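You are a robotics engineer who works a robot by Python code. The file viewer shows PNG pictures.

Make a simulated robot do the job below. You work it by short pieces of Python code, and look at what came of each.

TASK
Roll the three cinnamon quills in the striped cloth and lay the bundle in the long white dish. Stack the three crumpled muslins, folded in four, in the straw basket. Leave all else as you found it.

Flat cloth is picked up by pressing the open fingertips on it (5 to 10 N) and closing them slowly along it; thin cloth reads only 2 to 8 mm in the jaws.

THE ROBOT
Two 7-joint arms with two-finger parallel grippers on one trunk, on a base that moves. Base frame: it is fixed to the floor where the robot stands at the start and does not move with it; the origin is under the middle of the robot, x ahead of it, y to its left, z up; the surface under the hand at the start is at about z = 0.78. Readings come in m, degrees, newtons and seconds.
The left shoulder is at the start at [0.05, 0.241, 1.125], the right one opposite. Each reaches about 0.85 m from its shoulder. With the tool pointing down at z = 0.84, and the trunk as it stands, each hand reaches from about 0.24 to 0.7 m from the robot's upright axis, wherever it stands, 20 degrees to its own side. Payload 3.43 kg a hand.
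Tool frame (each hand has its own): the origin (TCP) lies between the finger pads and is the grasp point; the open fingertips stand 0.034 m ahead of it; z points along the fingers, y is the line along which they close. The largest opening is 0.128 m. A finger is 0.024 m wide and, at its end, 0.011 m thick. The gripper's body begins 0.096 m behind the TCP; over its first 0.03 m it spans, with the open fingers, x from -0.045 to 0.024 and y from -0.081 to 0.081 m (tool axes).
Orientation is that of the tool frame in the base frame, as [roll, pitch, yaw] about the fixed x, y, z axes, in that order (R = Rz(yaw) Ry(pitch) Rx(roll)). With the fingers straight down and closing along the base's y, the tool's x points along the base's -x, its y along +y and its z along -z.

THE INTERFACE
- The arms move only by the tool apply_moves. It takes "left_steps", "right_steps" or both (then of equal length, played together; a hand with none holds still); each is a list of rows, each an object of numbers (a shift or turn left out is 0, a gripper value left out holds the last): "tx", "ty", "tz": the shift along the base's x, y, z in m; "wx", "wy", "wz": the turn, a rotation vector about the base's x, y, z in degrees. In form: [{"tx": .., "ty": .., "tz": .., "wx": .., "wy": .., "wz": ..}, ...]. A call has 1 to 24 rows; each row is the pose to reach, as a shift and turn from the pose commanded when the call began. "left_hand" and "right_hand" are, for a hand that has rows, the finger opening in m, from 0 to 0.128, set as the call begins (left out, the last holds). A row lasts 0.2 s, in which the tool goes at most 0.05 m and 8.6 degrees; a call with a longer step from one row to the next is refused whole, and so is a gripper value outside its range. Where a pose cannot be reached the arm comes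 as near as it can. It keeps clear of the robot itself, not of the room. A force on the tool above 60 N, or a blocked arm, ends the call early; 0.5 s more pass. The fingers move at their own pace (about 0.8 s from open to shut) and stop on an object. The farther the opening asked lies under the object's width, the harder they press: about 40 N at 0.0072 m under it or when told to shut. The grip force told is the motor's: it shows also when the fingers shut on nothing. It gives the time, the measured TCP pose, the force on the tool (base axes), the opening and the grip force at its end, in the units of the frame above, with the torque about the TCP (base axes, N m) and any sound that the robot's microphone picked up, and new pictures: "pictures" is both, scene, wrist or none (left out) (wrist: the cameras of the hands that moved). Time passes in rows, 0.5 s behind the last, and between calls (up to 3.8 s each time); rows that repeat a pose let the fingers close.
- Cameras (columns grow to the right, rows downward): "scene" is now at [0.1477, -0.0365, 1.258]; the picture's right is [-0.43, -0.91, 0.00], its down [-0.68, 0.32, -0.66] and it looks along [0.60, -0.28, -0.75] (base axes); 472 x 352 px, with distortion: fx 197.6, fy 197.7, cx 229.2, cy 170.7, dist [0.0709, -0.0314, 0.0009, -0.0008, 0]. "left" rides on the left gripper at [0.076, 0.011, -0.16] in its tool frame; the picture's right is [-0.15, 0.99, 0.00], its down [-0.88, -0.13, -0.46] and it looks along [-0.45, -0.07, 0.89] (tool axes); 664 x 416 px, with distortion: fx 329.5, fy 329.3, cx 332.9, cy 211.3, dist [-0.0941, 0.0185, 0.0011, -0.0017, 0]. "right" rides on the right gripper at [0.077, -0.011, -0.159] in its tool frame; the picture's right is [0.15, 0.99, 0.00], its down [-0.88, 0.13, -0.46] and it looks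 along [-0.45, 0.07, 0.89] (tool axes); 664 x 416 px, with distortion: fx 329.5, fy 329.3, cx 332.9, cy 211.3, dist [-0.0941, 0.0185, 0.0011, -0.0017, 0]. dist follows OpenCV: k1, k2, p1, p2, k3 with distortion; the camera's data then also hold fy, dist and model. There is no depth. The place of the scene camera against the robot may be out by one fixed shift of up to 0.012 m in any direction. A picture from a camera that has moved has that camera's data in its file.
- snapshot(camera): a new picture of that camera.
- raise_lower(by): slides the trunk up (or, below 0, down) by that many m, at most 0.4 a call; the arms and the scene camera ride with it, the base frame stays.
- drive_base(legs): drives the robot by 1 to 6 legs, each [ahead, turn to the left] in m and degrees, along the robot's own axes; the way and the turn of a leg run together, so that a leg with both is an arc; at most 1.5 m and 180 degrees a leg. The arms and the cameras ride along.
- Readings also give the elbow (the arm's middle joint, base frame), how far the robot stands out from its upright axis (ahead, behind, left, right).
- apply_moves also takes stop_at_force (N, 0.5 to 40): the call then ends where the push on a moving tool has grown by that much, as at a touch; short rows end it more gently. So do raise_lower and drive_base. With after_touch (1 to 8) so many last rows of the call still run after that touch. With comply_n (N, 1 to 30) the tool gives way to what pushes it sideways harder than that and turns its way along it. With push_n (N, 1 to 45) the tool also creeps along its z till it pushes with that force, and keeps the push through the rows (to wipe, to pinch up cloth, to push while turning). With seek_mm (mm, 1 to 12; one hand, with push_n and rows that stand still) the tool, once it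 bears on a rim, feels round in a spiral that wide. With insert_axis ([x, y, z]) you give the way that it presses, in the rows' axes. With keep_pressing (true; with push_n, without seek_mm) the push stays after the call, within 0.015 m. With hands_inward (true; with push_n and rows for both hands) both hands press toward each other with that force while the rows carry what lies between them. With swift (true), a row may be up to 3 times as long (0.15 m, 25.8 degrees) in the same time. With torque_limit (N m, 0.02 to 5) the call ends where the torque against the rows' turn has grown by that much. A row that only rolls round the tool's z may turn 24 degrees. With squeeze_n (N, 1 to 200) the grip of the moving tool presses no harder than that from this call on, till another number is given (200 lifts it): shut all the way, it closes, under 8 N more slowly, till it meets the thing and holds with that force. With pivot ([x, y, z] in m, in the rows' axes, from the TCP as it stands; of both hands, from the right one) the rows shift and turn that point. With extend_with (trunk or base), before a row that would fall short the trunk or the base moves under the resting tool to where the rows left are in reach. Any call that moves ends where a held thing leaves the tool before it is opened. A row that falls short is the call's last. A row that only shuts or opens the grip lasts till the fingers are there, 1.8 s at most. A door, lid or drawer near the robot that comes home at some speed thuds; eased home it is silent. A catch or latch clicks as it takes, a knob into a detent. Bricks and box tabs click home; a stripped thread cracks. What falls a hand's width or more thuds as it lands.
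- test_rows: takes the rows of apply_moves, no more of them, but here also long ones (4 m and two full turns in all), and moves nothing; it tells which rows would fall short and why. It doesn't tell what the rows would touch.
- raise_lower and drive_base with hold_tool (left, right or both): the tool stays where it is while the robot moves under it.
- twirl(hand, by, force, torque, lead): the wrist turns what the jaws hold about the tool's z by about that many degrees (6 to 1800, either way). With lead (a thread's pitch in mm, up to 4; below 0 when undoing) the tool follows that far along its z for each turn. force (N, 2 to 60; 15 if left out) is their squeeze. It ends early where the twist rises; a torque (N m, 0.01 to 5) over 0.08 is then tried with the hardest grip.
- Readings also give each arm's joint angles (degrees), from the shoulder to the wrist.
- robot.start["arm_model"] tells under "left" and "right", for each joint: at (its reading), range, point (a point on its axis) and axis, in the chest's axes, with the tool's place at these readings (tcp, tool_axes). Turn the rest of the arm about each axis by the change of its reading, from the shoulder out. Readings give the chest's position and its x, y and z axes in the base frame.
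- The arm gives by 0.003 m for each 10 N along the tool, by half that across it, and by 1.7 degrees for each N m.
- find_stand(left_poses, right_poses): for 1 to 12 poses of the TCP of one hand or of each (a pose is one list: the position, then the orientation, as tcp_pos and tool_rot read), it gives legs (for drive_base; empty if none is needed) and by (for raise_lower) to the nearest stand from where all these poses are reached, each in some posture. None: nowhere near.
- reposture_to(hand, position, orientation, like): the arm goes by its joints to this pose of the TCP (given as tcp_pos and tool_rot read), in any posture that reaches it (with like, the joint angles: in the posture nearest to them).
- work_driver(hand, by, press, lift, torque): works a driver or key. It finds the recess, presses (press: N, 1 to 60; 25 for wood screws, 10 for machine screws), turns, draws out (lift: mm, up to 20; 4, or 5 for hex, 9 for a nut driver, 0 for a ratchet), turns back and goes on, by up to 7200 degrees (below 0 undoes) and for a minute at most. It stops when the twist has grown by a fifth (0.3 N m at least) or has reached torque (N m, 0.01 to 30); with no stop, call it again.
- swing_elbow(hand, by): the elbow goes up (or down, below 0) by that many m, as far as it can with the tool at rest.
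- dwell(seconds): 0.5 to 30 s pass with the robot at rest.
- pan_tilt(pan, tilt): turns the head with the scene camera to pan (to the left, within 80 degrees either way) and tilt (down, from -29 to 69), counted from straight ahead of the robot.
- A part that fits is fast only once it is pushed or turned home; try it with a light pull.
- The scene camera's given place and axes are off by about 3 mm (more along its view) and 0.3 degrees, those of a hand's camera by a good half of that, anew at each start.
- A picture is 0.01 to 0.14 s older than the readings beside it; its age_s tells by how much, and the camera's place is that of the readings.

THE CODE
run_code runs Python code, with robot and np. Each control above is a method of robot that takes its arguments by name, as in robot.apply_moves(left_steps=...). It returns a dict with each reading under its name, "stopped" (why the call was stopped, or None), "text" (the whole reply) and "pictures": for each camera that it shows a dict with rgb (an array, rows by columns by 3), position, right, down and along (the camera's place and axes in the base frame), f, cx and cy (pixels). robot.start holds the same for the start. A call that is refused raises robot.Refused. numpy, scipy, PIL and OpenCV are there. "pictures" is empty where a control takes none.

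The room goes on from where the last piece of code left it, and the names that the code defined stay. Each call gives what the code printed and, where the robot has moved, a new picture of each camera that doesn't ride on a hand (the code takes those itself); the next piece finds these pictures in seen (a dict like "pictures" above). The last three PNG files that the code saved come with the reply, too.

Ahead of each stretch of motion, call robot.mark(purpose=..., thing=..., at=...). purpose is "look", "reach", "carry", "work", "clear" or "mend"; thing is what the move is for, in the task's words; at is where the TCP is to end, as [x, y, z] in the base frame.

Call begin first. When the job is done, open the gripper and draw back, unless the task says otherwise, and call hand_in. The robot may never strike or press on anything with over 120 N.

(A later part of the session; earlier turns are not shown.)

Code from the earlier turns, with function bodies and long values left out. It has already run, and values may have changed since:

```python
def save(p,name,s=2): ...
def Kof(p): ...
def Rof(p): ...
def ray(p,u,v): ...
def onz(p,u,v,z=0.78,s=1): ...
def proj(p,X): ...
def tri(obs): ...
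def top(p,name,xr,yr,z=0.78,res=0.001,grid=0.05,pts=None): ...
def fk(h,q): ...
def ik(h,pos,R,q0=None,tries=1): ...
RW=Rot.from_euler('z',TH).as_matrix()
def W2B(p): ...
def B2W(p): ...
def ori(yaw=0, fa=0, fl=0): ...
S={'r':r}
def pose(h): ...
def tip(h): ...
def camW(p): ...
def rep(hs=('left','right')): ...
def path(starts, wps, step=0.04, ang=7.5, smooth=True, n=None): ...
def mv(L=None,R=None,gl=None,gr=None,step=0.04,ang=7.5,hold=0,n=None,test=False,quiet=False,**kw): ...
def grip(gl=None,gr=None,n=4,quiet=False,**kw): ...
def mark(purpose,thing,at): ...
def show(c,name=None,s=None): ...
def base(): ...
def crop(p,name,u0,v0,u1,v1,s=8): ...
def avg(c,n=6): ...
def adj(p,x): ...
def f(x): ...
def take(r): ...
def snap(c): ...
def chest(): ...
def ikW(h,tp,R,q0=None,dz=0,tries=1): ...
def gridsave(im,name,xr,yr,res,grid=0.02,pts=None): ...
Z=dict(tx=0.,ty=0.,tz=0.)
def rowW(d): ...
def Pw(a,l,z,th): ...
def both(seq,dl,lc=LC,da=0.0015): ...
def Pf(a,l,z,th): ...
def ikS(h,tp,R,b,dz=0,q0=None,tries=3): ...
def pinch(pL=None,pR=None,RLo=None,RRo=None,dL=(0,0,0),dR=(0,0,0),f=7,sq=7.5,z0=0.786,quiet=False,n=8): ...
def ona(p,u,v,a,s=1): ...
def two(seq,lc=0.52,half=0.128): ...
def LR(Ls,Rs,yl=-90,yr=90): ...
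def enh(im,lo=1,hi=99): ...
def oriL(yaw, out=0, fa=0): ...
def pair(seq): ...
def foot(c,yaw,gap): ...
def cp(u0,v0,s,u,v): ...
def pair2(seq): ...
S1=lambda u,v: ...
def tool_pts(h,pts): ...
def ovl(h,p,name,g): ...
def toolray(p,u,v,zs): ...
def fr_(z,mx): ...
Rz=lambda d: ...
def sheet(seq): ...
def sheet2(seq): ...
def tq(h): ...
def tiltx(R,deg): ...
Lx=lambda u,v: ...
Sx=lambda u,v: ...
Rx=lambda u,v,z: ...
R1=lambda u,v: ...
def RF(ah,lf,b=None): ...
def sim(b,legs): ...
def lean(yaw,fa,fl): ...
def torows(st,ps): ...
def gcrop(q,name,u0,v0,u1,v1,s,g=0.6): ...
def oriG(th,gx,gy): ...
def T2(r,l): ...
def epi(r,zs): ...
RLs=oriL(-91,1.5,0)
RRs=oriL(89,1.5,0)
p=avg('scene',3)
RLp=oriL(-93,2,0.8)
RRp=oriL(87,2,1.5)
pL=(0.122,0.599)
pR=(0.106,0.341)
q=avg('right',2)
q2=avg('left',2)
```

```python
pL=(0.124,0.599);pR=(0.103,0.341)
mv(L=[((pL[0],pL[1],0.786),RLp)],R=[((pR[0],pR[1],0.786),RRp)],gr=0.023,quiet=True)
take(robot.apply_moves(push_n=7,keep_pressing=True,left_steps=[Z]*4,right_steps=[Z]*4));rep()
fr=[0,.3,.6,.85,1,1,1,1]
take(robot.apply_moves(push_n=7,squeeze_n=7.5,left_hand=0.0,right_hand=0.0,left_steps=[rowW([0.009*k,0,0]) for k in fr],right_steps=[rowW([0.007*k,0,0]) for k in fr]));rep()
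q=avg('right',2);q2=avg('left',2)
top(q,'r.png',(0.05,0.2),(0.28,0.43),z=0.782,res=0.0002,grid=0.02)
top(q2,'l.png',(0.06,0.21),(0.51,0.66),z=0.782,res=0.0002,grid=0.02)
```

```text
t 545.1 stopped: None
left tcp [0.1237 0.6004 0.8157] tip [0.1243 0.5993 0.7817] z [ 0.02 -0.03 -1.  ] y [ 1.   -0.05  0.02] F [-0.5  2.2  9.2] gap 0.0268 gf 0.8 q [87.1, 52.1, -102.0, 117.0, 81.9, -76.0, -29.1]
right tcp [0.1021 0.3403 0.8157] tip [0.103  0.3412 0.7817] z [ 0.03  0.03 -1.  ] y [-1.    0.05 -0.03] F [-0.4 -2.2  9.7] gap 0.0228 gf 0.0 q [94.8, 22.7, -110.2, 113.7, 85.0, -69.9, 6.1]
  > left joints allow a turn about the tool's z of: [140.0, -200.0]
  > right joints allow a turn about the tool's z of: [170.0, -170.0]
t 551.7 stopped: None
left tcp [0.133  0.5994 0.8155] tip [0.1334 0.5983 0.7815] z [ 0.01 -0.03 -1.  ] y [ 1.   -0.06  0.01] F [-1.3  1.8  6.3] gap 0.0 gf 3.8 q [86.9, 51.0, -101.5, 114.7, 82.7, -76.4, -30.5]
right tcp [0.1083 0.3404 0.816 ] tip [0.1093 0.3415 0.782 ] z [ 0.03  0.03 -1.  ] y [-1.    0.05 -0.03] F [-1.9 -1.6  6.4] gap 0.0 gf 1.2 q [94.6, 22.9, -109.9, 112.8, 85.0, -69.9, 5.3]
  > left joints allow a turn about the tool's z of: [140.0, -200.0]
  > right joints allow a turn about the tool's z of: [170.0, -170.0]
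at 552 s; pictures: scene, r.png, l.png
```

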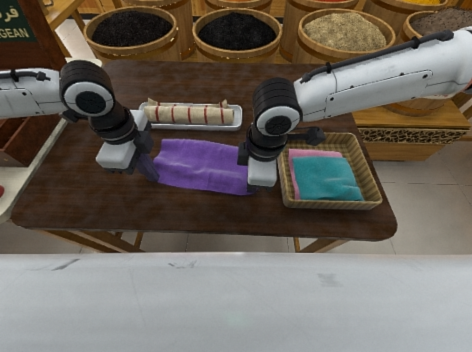

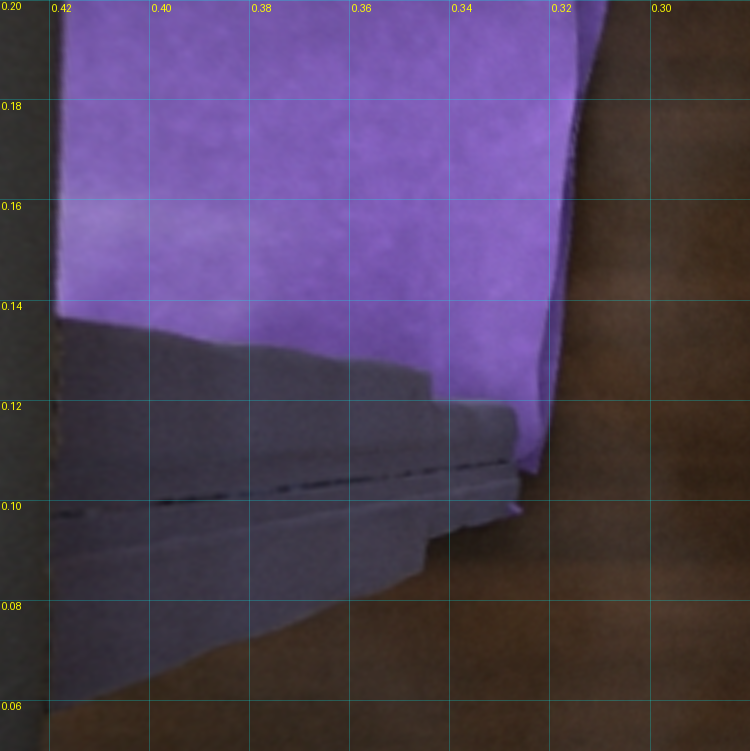

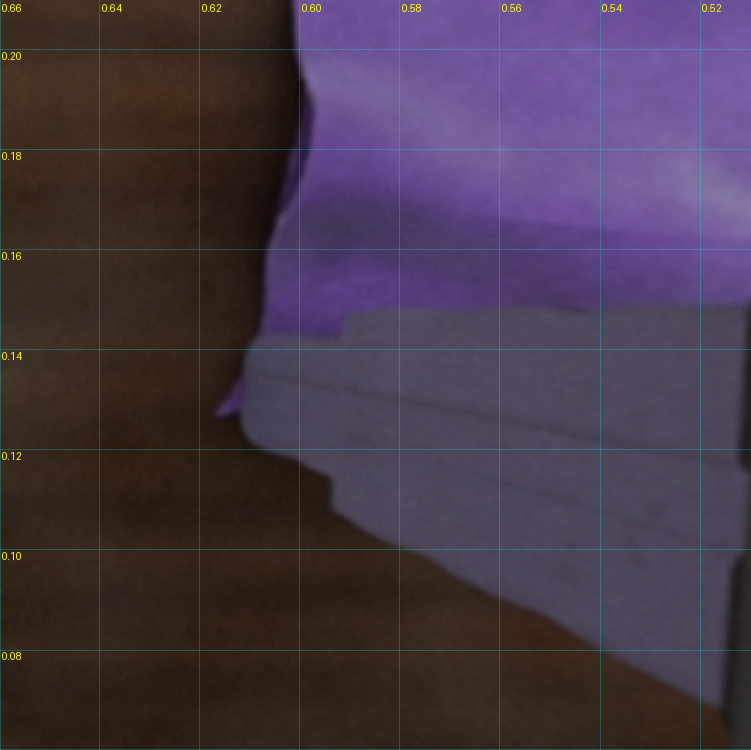

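```python
p=avg('scene',6);q=avg('right',3);q2=avg('left',3)
top(p,'s.png',(0.03,0.33),(0.27,0.67),res=0.0004)
top(q,'r.png',(0.06,0.28),(0.26,0.48),z=0.783,res=0.0003,grid=0.02)
q2g=dict(q2);q2g['rgb']=(255*(q2['rgb']/255)**0.7).astype(np.uint8)
top(q2g,'l.png',(0.08,0.30),(0.44,0.66),z=0.783,res=0.0003,grid=0.02)
```

```text
at 552 s; pictures: s.png, r.png, l.png
```

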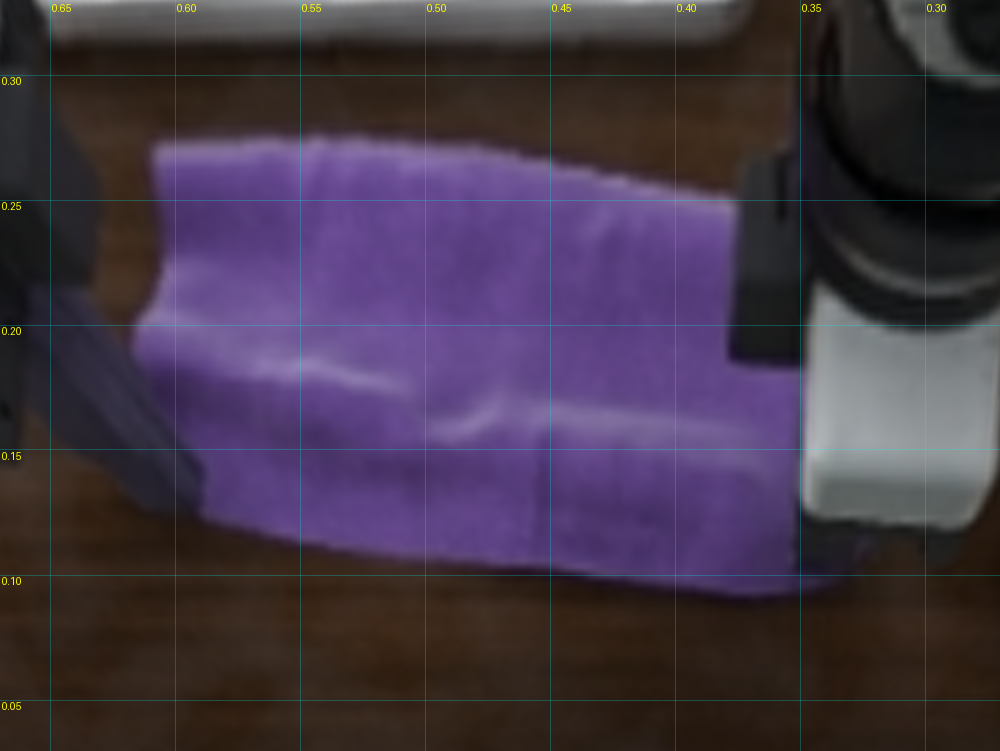

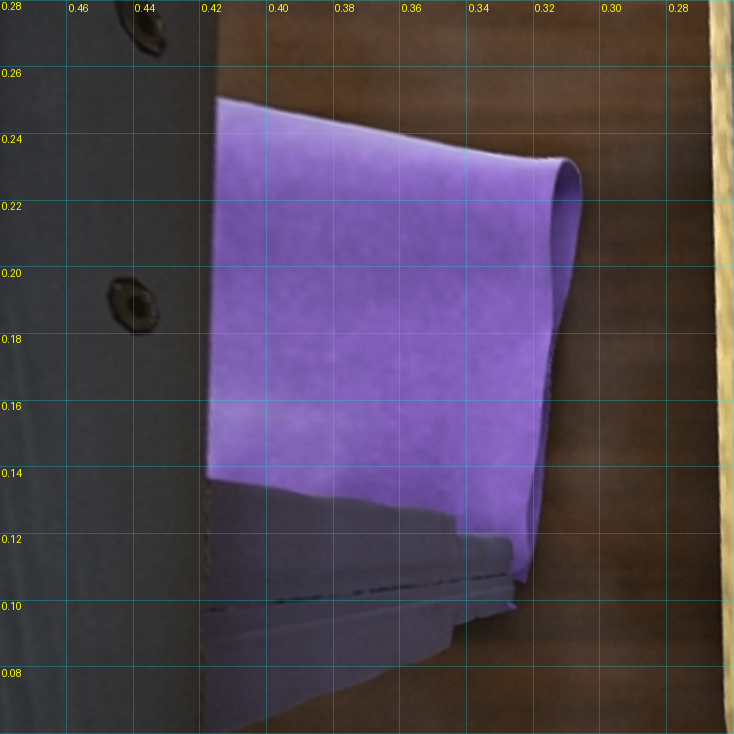

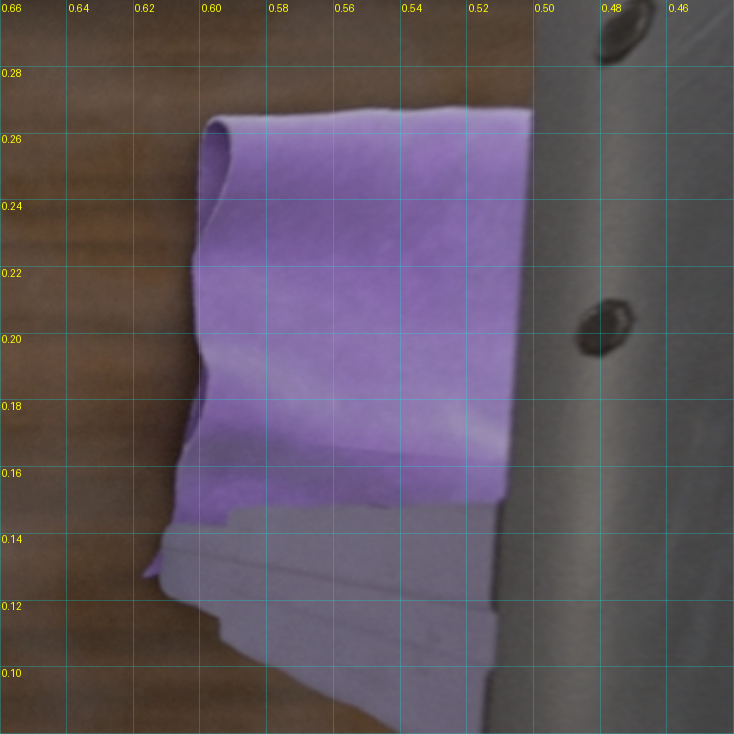

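```python
print([k for k in S['r'] if 'torque' in k.lower()])
def tq(h):
    k=[k for k in S['r'] if 'torque' in k.lower() and h in k][0]
    return (RW.T@np.array(S['r'][k])).round(3)
print(tq('left'),tq('right'))
def rowT(d,w):
    r=rowW(d);w=RW@np.array(w,float);r.update(wx=float(w[0]),wy=float(w[1]),wz=float(w[2]));return r
fr=[0,.5,1,1,1,1]
take(robot.apply_moves(push_n=6,keep_pressing=True,left_hand=0.04,right_hand=0.04,left_steps=[rowT([-0.003*k,0,0],[0,0.5*k,0]) for k in fr],right_steps=[rowT([0.002*k,0,0],[0,0.4*k,0]) for k in fr]));rep()
print(tq('left'),tq('right'))
print([np.degrees(pose(h)[1][0,2]).round(2) for h in('left','right')])
q=avg('right',2);q2=avg('left',2)
top(q,'r.png',(0.06,0.28),(0.26,0.48),z=0.783,res=0.0003,grid=0.02)
q2g=dict(q2);q2g['rgb']=(255*(q2['rgb']/255)**0.7).astype(np.uint8)
top(q2g,'l.png',(0.08,0.30),(0.44,0.66),z=0.783,res=0.0003,grid=0.02)
```

```text
['left_ft_torque', 'right_ft_torque']
[-0.273  0.033  0.19 ] [ 0.083  0.09  -0.03 ]
t 553.9 stopped: None
left tcp [0.1311 0.5993 0.8157] tip [0.1313 0.5982 0.7817] z [ 0.01 -0.03 -1.  ] y [ 1.   -0.05  0.01] F [1.1 2.2 5.7] gap 0.0398 gf 0.0 q [86.9, 51.0, -101.4, 114.9, 82.9, -76.6, -30.0]
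right tcp [0.1107 0.3404 0.8159] tip [0.1114 0.3414 0.7819] z [ 0.02  0.03 -1.  ] y [-1.    0.05 -0.02] F [-2.5 -0.9  6.4] gap 0.04 gf 0.3 q [94.5, 22.8, -109.6, 111.7, 86.1, -70.2, 4.0]
  > left joints allow a turn about the tool's z of: [140.0, -200.0]
  > right joints allow a turn about the tool's z of: [170.0, -170.0]
[0.022 0.087 0.09 ] [-0.124  0.147 -0.02 ]
[np.float64(0.31), np.float64(1.09)]
at 554 s; pictures: scene, r.png, l.png
```

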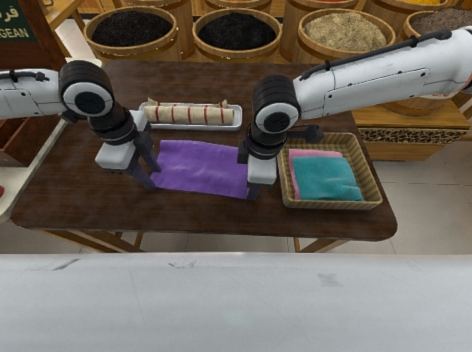

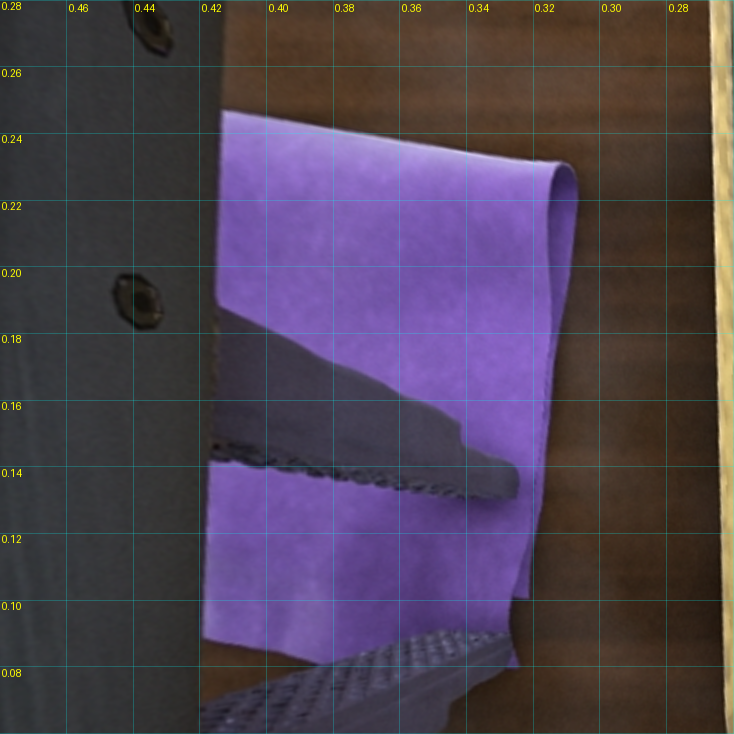

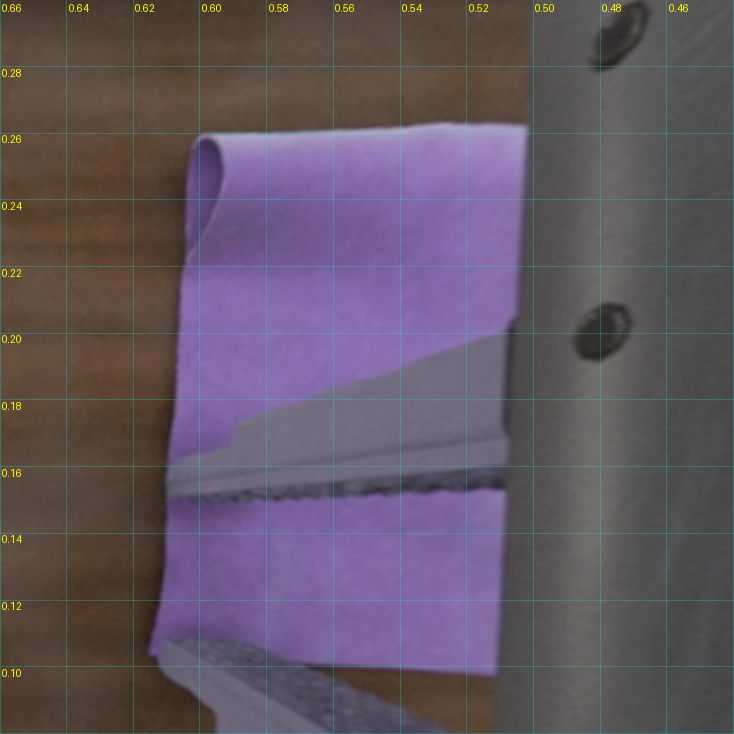

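```python
take(robot.apply_moves(push_n=9,keep_pressing=True,left_steps=[rowT([0,0,0],[0,0.4,0])]*3,right_steps=[rowT([0,0,0],[0,0.7,0])]*3));rep()
print(tq('left'),tq('right'),[np.degrees(pose(h)[1][0,2]).round(2) for h in('left','right')])
```

```text
t 554.6 stopped: None
left tcp [0.1312 0.5994 0.8157] tip [0.1314 0.5983 0.7817] z [ 0.01 -0.03 -1.  ] y [ 1.   -0.05  0.01] F [ 0.4  1.1 10.1] gap 0.0398 gf 0.0 q [86.8, 51.0, -101.3, 114.8, 82.9, -76.6, -30.3]
right tcp [0.1108 0.3405 0.8158] tip [0.1113 0.3414 0.7818] z [ 0.01  0.03 -1.  ] y [-1.    0.05 -0.01] F [-2.1 -0.3  8.6] gap 0.04 gf 0.1 q [94.3, 22.7, -109.5, 111.3, 86.5, -70.4, 3.5]
  > left joints allow a turn about the tool's z of: [140.0, -200.0]
  > right joints allow a turn about the tool's z of: [170.0, -170.0]
[0.    0.092 0.12 ] [-0.225 -0.049  0.   ] [np.float64(0.31), np.float64(0.78)]
at 555 s; pictures: scene
```

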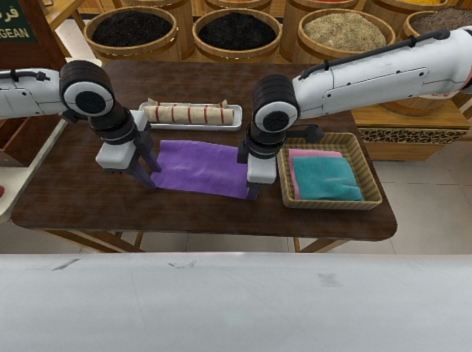

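```python
fr=[0,.3,.6,.85,1,1,1,1]
take(robot.apply_moves(push_n=9,squeeze_n=7.5,left_hand=0.0,right_hand=0.0,left_steps=[rowT([0.012*k,0,0],[0,0.15,0]) for k in fr],right_steps=[rowT([0.012*k,0,0],[0,-0.1,0]) for k in fr]));rep()
q=avg('right',2);q2=avg('left',2)
top(q,'r.png',(0.06,0.28),(0.26,0.48),z=0.783,res=0.0003,grid=0.02)
q2g=dict(q2);q2g['rgb']=(255*(q2['rgb']/255)**0.7).astype(np.uint8)
top(q2g,'l.png',(0.08,0.30),(0.44,0.66),z=0.783,res=0.0003,grid=0.02)
```

```text
t 556.7 stopped: None
left tcp [0.144  0.599  0.8158] tip [0.1442 0.5978 0.7818] z [ 0.   -0.04 -1.  ] y [ 1.   -0.05  0.01] F [2.1 2.2 8.4] gap 0.0118 gf 1.0 q [86.6, 49.8, -100.7, 111.9, 83.7, -76.5, -32.2]
right tcp [0.1238 0.3406 0.8159] tip [0.1242 0.3415 0.7819] z [ 0.01  0.03 -1.  ] y [-1.    0.05 -0.01] F [-0.7 -1.3  9.8] gap 0.0156 gf 1.7 q [94.1, 22.6, -109.1, 108.7, 87.2, -70.5, 0.9]
  > left joints allow a turn about the tool's z of: [140.0, -200.0]
  > right joints allow a turn about the tool's z of: [170.0, -170.0]
at 557 s; pictures: scene, r.png, l.png
```

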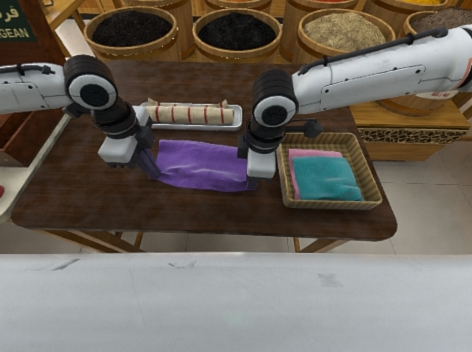

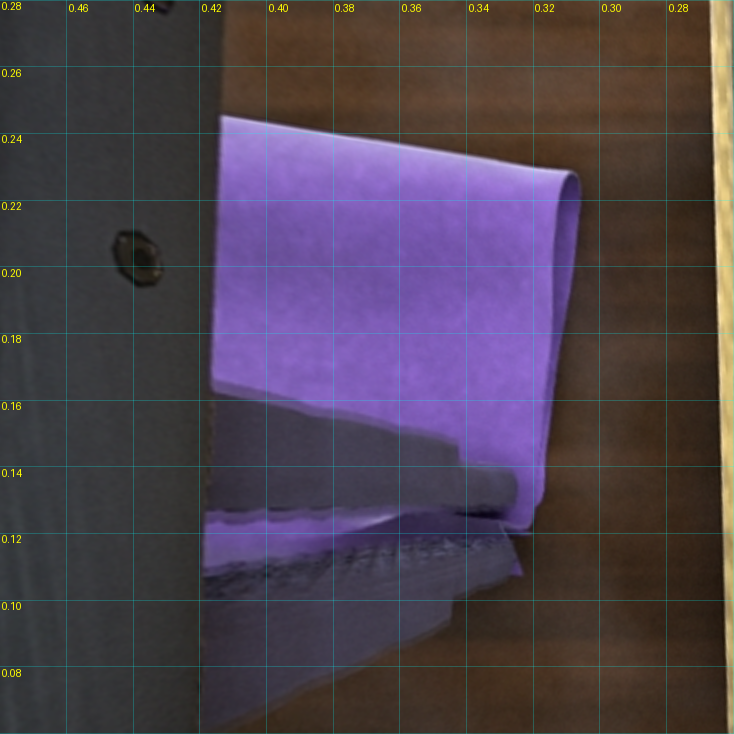

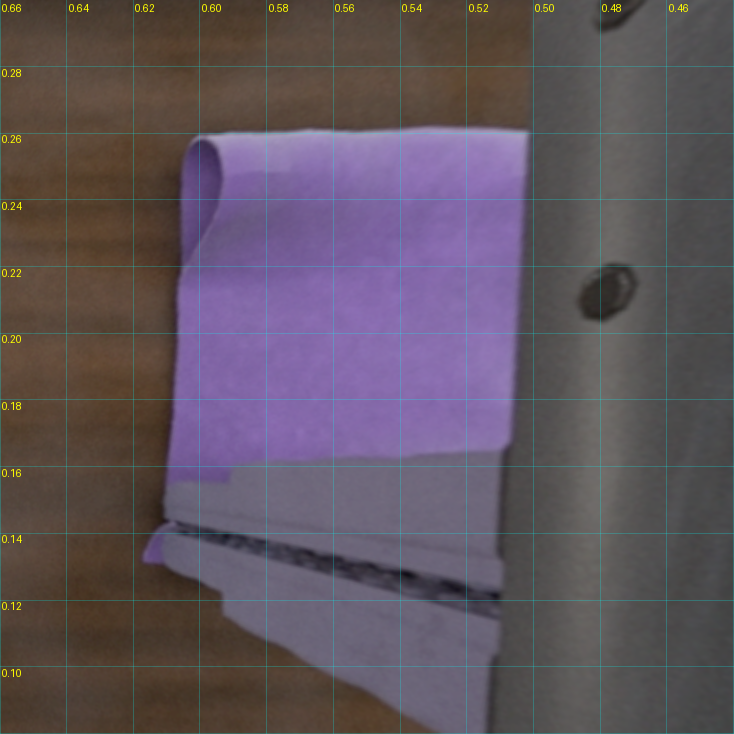

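```python
grip(gl=0.0,gr=0.0,n=1,squeeze_n=20)
mv(L=[((0.146,0.598,0.795),oriL(-93,3,3)),((0.165,0.597,0.82),oriL(-93,4,6))],R=[((0.126,0.3415,0.795),oriL(87,3,3)),((0.145,0.341,0.82),oriL(87,4,6))],step=0.015)
p=avg('scene',3);q=avg('right',2);q2=avg('left',2)
gcrop(p,'s.png',120,110,300,220,6,0.8)
gcrop(q,'r.png',230,70,470,250,4,1.0);gcrop(q2,'l.png',200,70,440,250,4,0.7)
```

```text
t 558.1 stopped: None
left tcp [0.1435 0.5991 0.8158] tip [0.1435 0.5978 0.7818] z [ 0.   -0.04 -1.  ] y [ 1.   -0.06  0.  ] F [1.6 2.8 8.4] gap 0.0021 gf 20.1 q [86.6, 49.9, -100.7, 111.8, 84.0, -76.6, -32.6]
right tcp [0.1229 0.3405 0.8159] tip [0.1233 0.3414 0.7819] z [ 0.01  0.03 -1.  ] y [-1.    0.05 -0.01] F [-1.8 -1.3 10.2] gap 0.0022 gf 21.3 q [94.0, 22.6, -109.1, 108.8, 87.2, -70.6, 1.0]
  > left joints allow a turn about the tool's z of: [140.0, -200.0]
  > right joints allow a turn about the tool's z of: [170.0, -170.0]
t 559.8 stopped: None
left tcp [0.1605 0.6003 0.8486] tip [0.1636 0.5979 0.8148] z [ 0.09 -0.07 -0.99] y [ 0.99 -0.05  0.09] F [-0.8  1.8 -0.6] gap 0.0021 gf 20.7 q [89.1, 52.5, -97.8, 114.3, 83.3, -76.4, -32.3]
right tcp [0.1418 0.3386 0.8495] tip [0.1454 0.341  0.8158] z [ 0.11  0.07 -0.99] y [-0.99  0.05 -0.1 ] F [-1.1 -0.  -2. ] gap 0.0022 gf 21.1 q [97.5, 25.8, -106.9, 112.4, 84.9, -70.7, 2.1]
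  > left joints allow a turn about the tool's z of: [140.0, -200.0]
  > right joints allow a turn about the tool's z of: [170.0, -170.0]
at 560 s; pictures: scene, s.png, r.png, l.png
```

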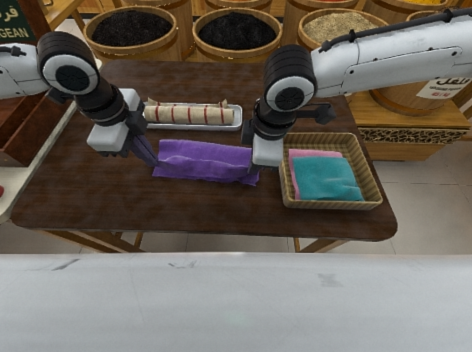

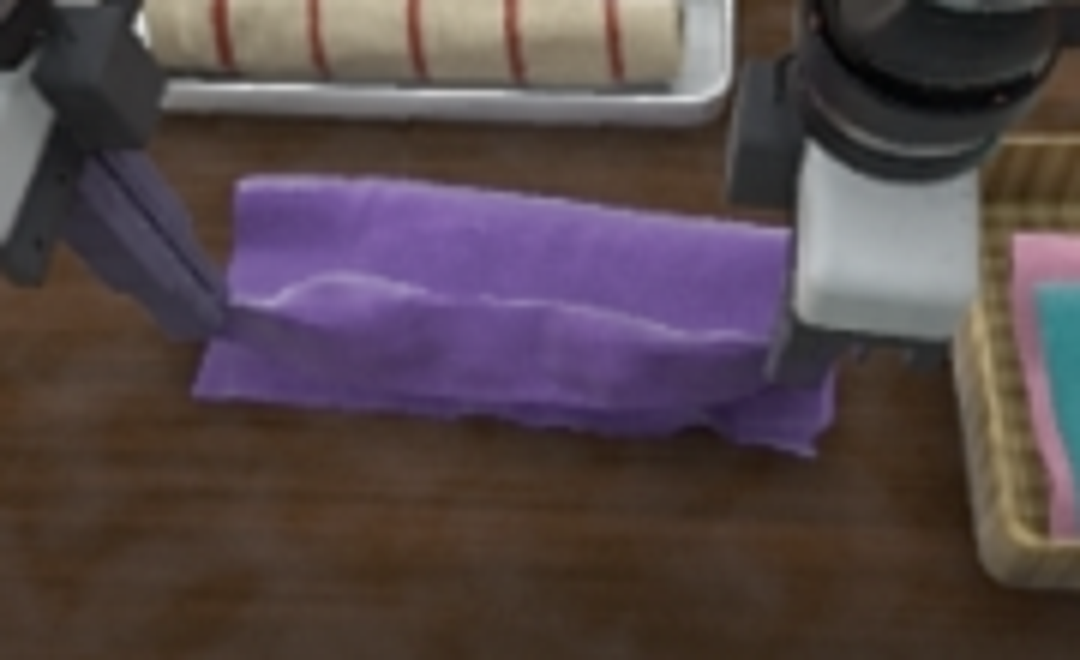

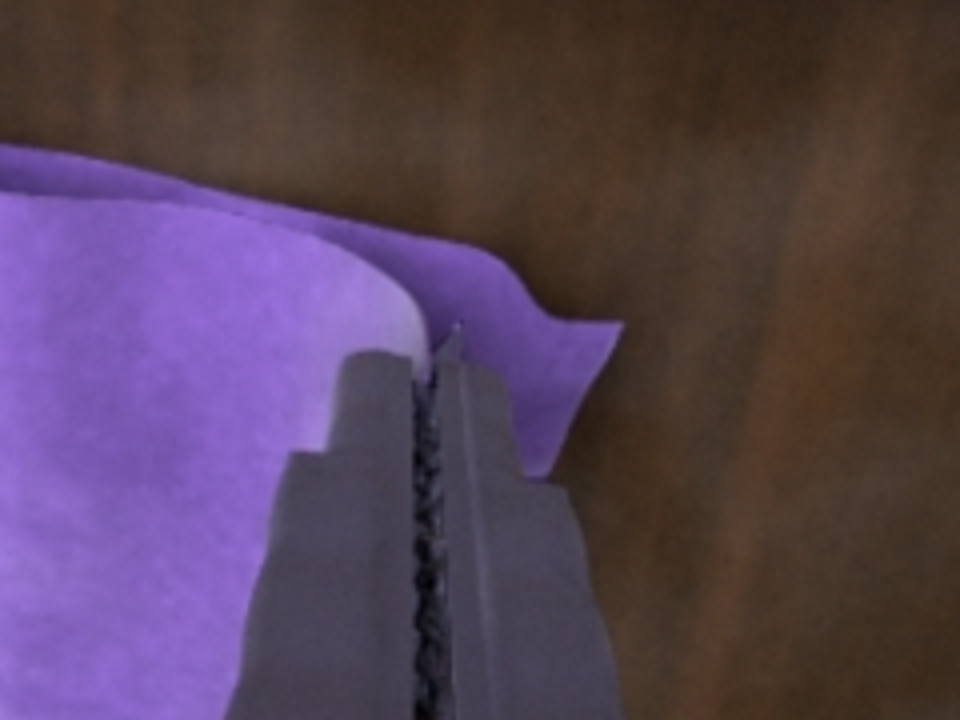

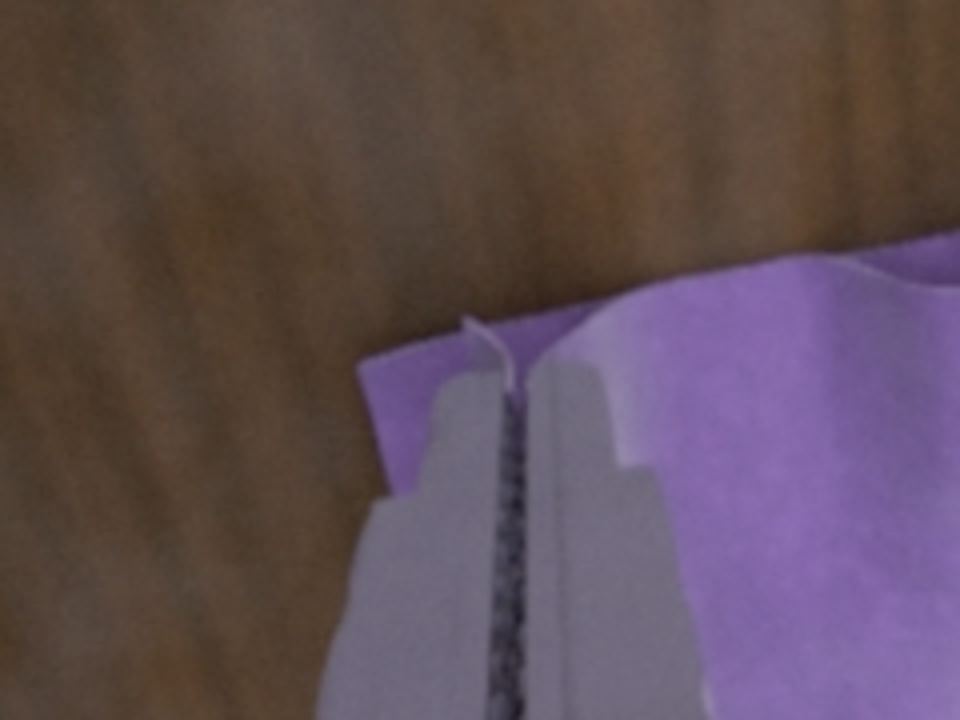

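```python
print('BR',onz(q,*cp(230,70,4,622,322),0.782).round(4),'BL',onz(q2,*cp(200,70,4,358,365),0.782).round(4))
top(p,'s.png',(0.03,0.33),(0.27,0.67),res=0.0004)
top(q,'r.png',(0.06,0.28),(0.26,0.48),z=0.782,res=0.0003,grid=0.02)
q2g=dict(q2);q2g['rgb']=(255*(q2['rgb']/255)**0.7).astype(np.uint8)
top(q2g,'l.png',(0.08,0.30),(0.44,0.66),z=0.782,res=0.0003,grid=0.02)
```

```text
BR [0.1126 0.3277 0.782 ] BL [0.1358 0.6046 0.782 ]
at 560 s; pictures: s.png, r.png, l.png
```

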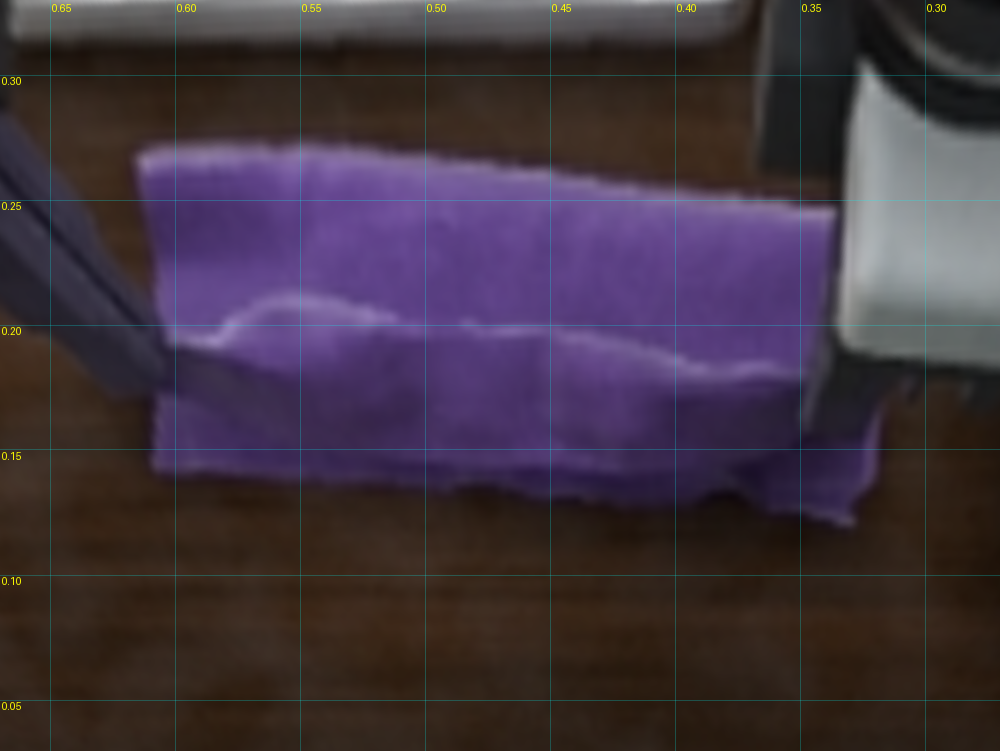

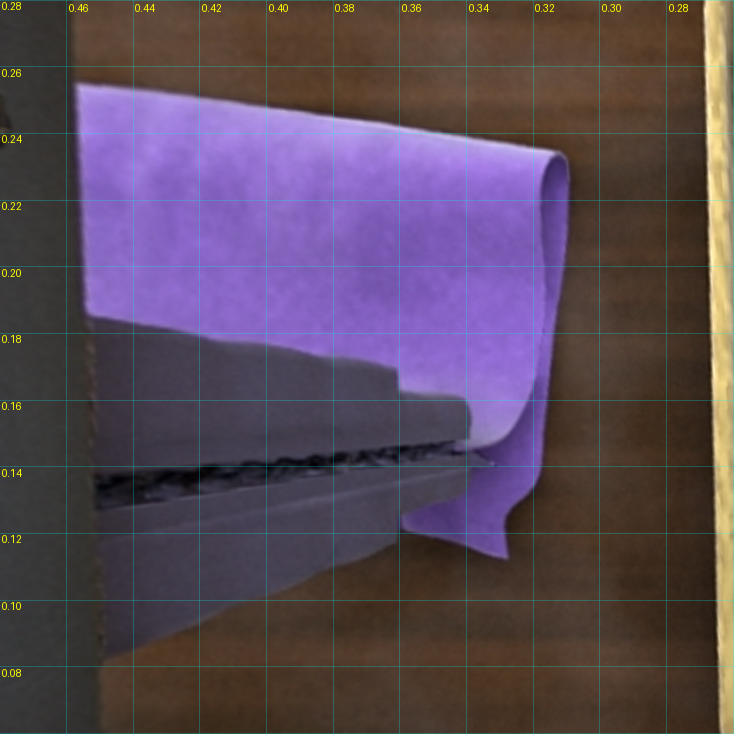

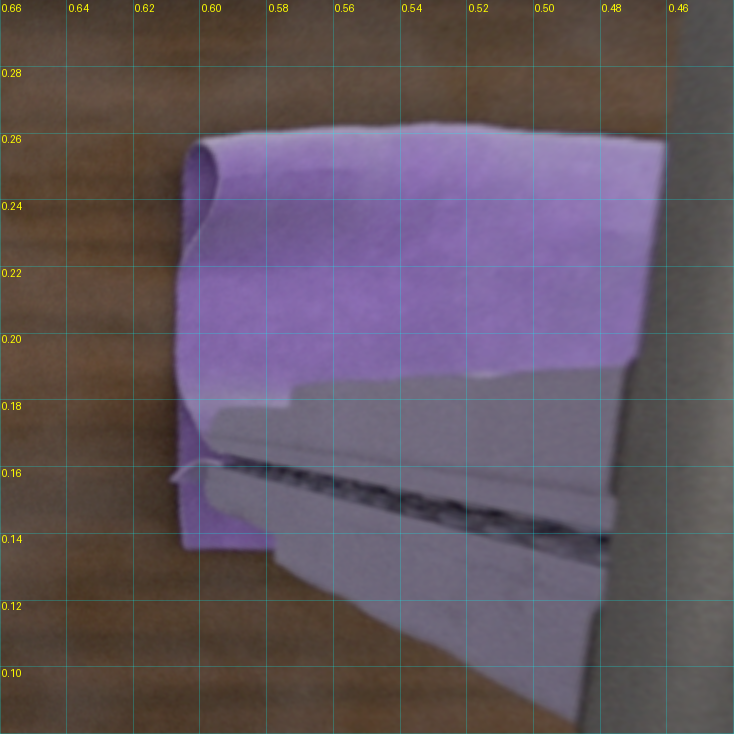

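```python
fas=[5,0,-4,0,6,8,4]
Lh=[(0.205,0.597,0.065),(0.255,0.595,0.108),(0.292,0.593,0.091),(0.286,0.592,0.078),(0.246,0.592,0.045),(0.21,0.592,0.019),(0.188,0.592,0.008)]
Rh=[(0.182,0.340,0.065),(0.226,0.338,0.106),(0.262,0.335,0.09),(0.256,0.334,0.077),(0.218,0.335,0.045),(0.184,0.335,0.019),(0.163,0.335,0.008)]
L=[((a_,l_,0.782+h_),oriL(-95,4,f)) for (a_,l_,h_),f in zip(Lh,fas)];R=[((a_,l_,0.782+h_),oriL(85,4,f)) for (a_,l_,h_),f in zip(Rh,fas)]
t=mv(L=L,R=R,test=True)
if 'every row' in t['text']:
    mark('work','purple muslin',R[-1][0])
    mv(L=L,R=R,step=0.016)
def views():
    global p,q,q2
    p=avg('scene',3);q=avg('right',2);q2=avg('left',2)
    top(p,'s.png',(0.03,0.33),(0.27,0.67),res=0.0004)
    top(q,'r.png',(0.07,0.29),(0.26,0.48),z=0.782,res=0.0003,grid=0.02)
    q2g=dict(q2);q2g['rgb']=(255*(q2['rgb']/255)**0.7).astype(np.uint8)
    top(q2g,'l.png',(0.09,0.31),(0.44,0.66),z=0.782,res=0.0003,grid=0.02)
views()
```

```text
9 rows every row is in reach
t 564.3 stopped: None
left tcp [0.1846 0.5939 0.8233] tip [0.1866 0.5915 0.7894] z [ 0.06 -0.07 -1.  ] y [ 0.99 -0.09  0.06] F [1.3 1.4 0.2] gap 0.0021 gf 20.4 q [86.2, 47.7, -98.3, 105.8, 83.8, -74.8, -38.3]
right tcp [0.1601 0.3316 0.8236] tip [0.1625 0.3343 0.7898] z [ 0.07  0.08 -0.99] y [-0.99  0.09 -0.06] F [-0.1  0.7  0.9] gap 0.0022 gf 21.0 q [94.5, 26.1, -108.5, 106.8, 85.5, -68.1, -1.8]
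  > left joints allow a turn about the tool's z of: [130.0, -210.0]
  > right joints allow a turn about the tool's z of: [170.0, -170.0]
at 564 s; pictures: scene, s.png, r.png, l.png
```

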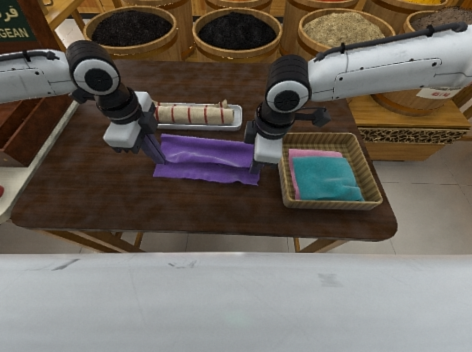

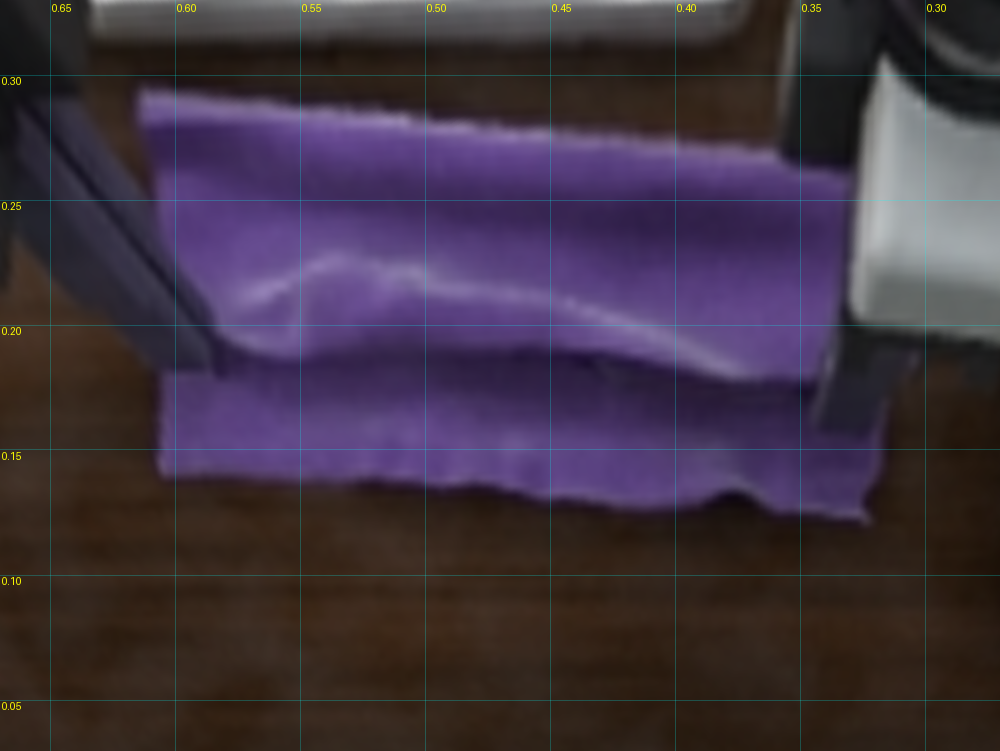

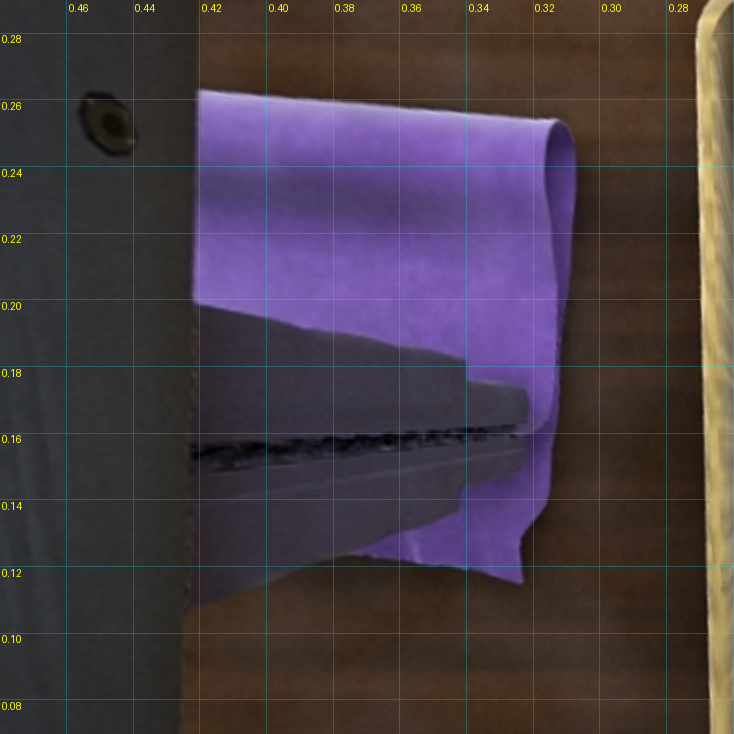

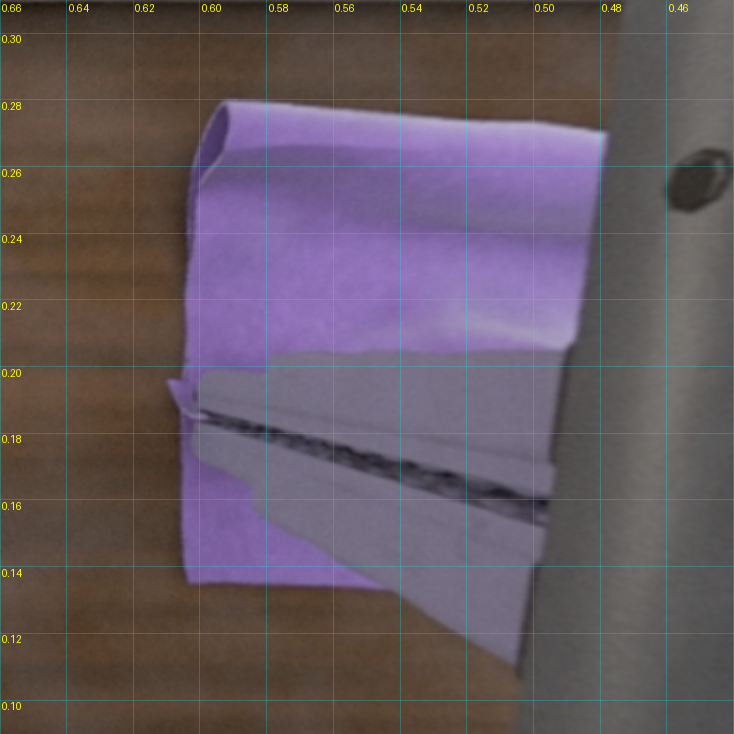

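```python
L=[((0.192,0.593,0.81),oriL(-95,4,-8)),((0.190,0.594,0.828),oriL(-95,4,-26))]
R=[((0.168,0.333,0.81),oriL(85,4,-8)),((0.166,0.333,0.828),oriL(85,4,-26))]
t=mv(L=L,R=R,test=True)
if 'every row' in t['text']:
    mv(L=L,R=R,step=0.012,ang=6)
views();gcrop(q2,'l.png',200,70,440,250,4,0.7);gcrop(p,'s.png',120,110,300,220,6,0.8)
```

```text
5 rows every row is in reach
t 566.4 stopped: None
left tcp [0.2051 0.5962 0.8581] tip [0.1902 0.5939 0.8276] z [-0.44 -0.07 -0.9 ] y [ 0.9  -0.09 -0.43] F [-0.3  1.7 -0.4] gap 0.0021 gf 20.4 q [86.9, 28.7, -96.9, 65.4, 109.0, -100.4, -59.3]
right tcp [0.1803 0.3314 0.8588] tip [0.1659 0.3335 0.8281] z [-0.42  0.06 -0.9 ] y [-0.9   0.08  0.43] F [ 0.2 -0.3 -0.3] gap 0.0021 gf 21.3 q [90.1, 16.2, -102.1, 70.5, 116.9, -90.4, -30.7]
  > left joints allow a turn about the tool's z of: [110.0, -240.0]
  > right joints allow a turn about the tool's z of: [220.0, -140.0]
at 567 s; pictures: scene, r.png, l.png, s.png
```

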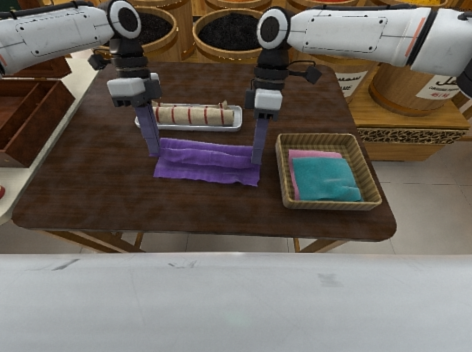

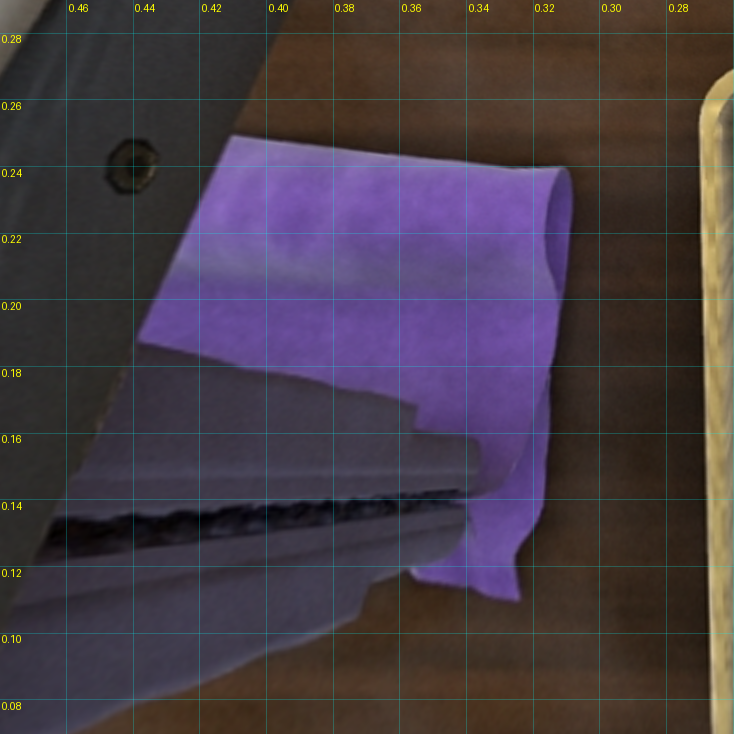

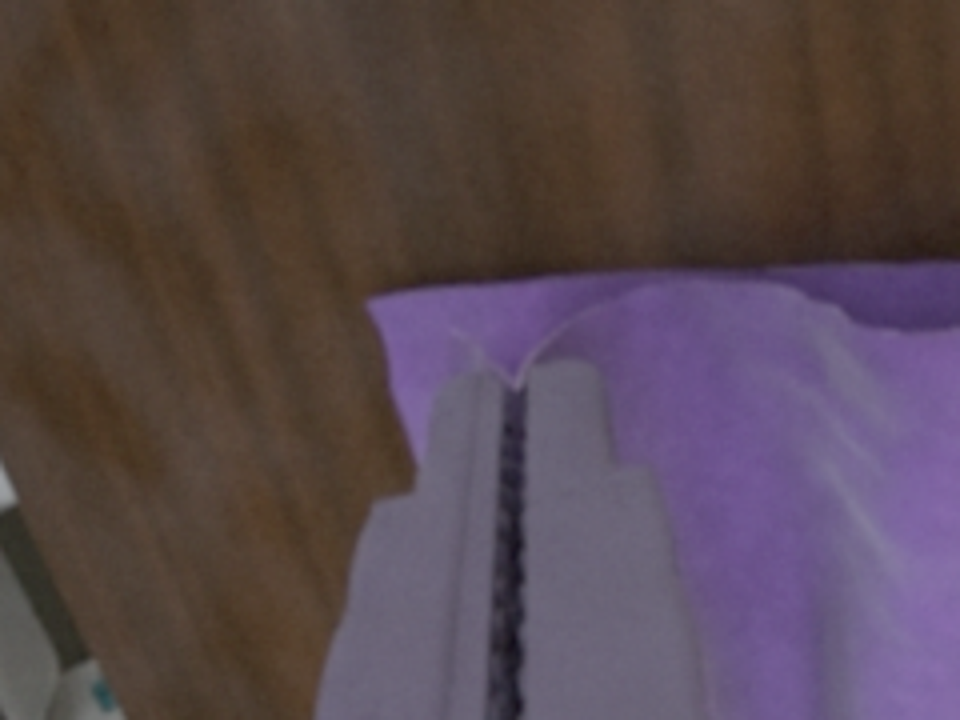

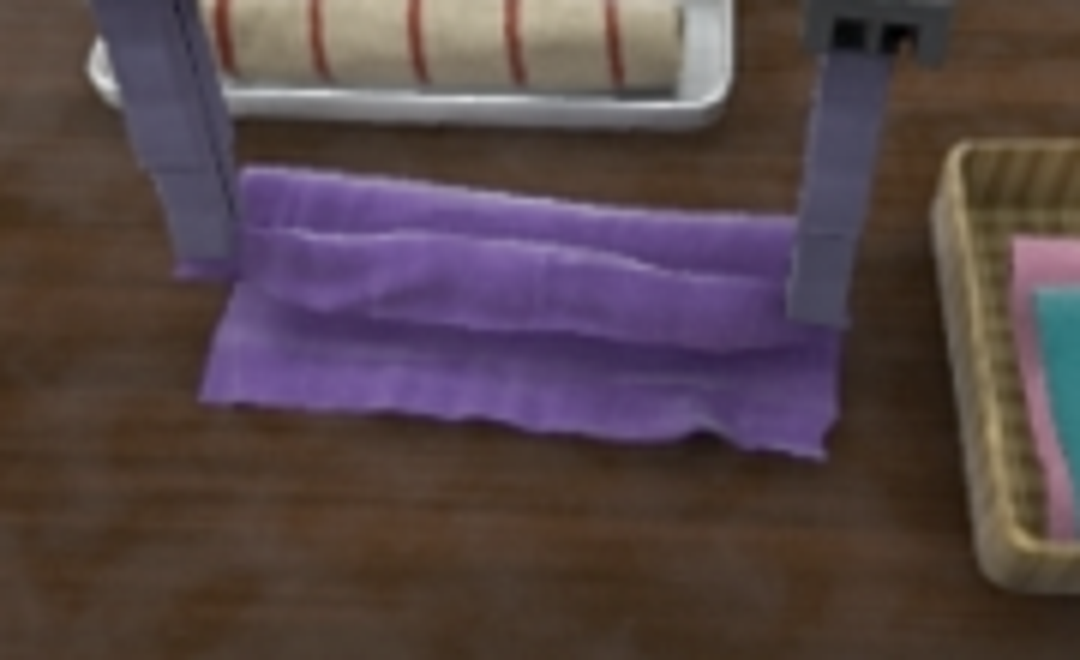

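```python
for z in (0.79,0.80,0.81,0.82): print(z,onz(p,*cp(120,110,6,540,335),z).round(3))
for z in (0.825,0.835,0.845): print(z,onz(p,*cp(120,110,6,540,250),z).round(3))
print('BL',onz(q2,*cp(200,70,4,367,302),0.782).round(4))
q2g=dict(q2);q2g['rgb']=(255*(q2['rgb']/255)**0.7).astype(np.uint8)
top(q2g,'l.png',(0.09,0.31),(0.44,0.66),z=0.786,res=0.0003,grid=0.02)
```

```text
0.79 [0.175 0.454 0.79 ]
0.8 [0.169 0.453 0.8  ]
0.81 [0.162 0.451 0.81 ]
0.82 [0.156 0.45  0.82 ]
0.825 [0.198 0.453 0.825]
0.835 [0.19  0.452 0.835]
0.845 [0.183 0.45  0.845]
BL [0.132  0.6017 0.782 ]
at 567 s; pictures: l.png
```

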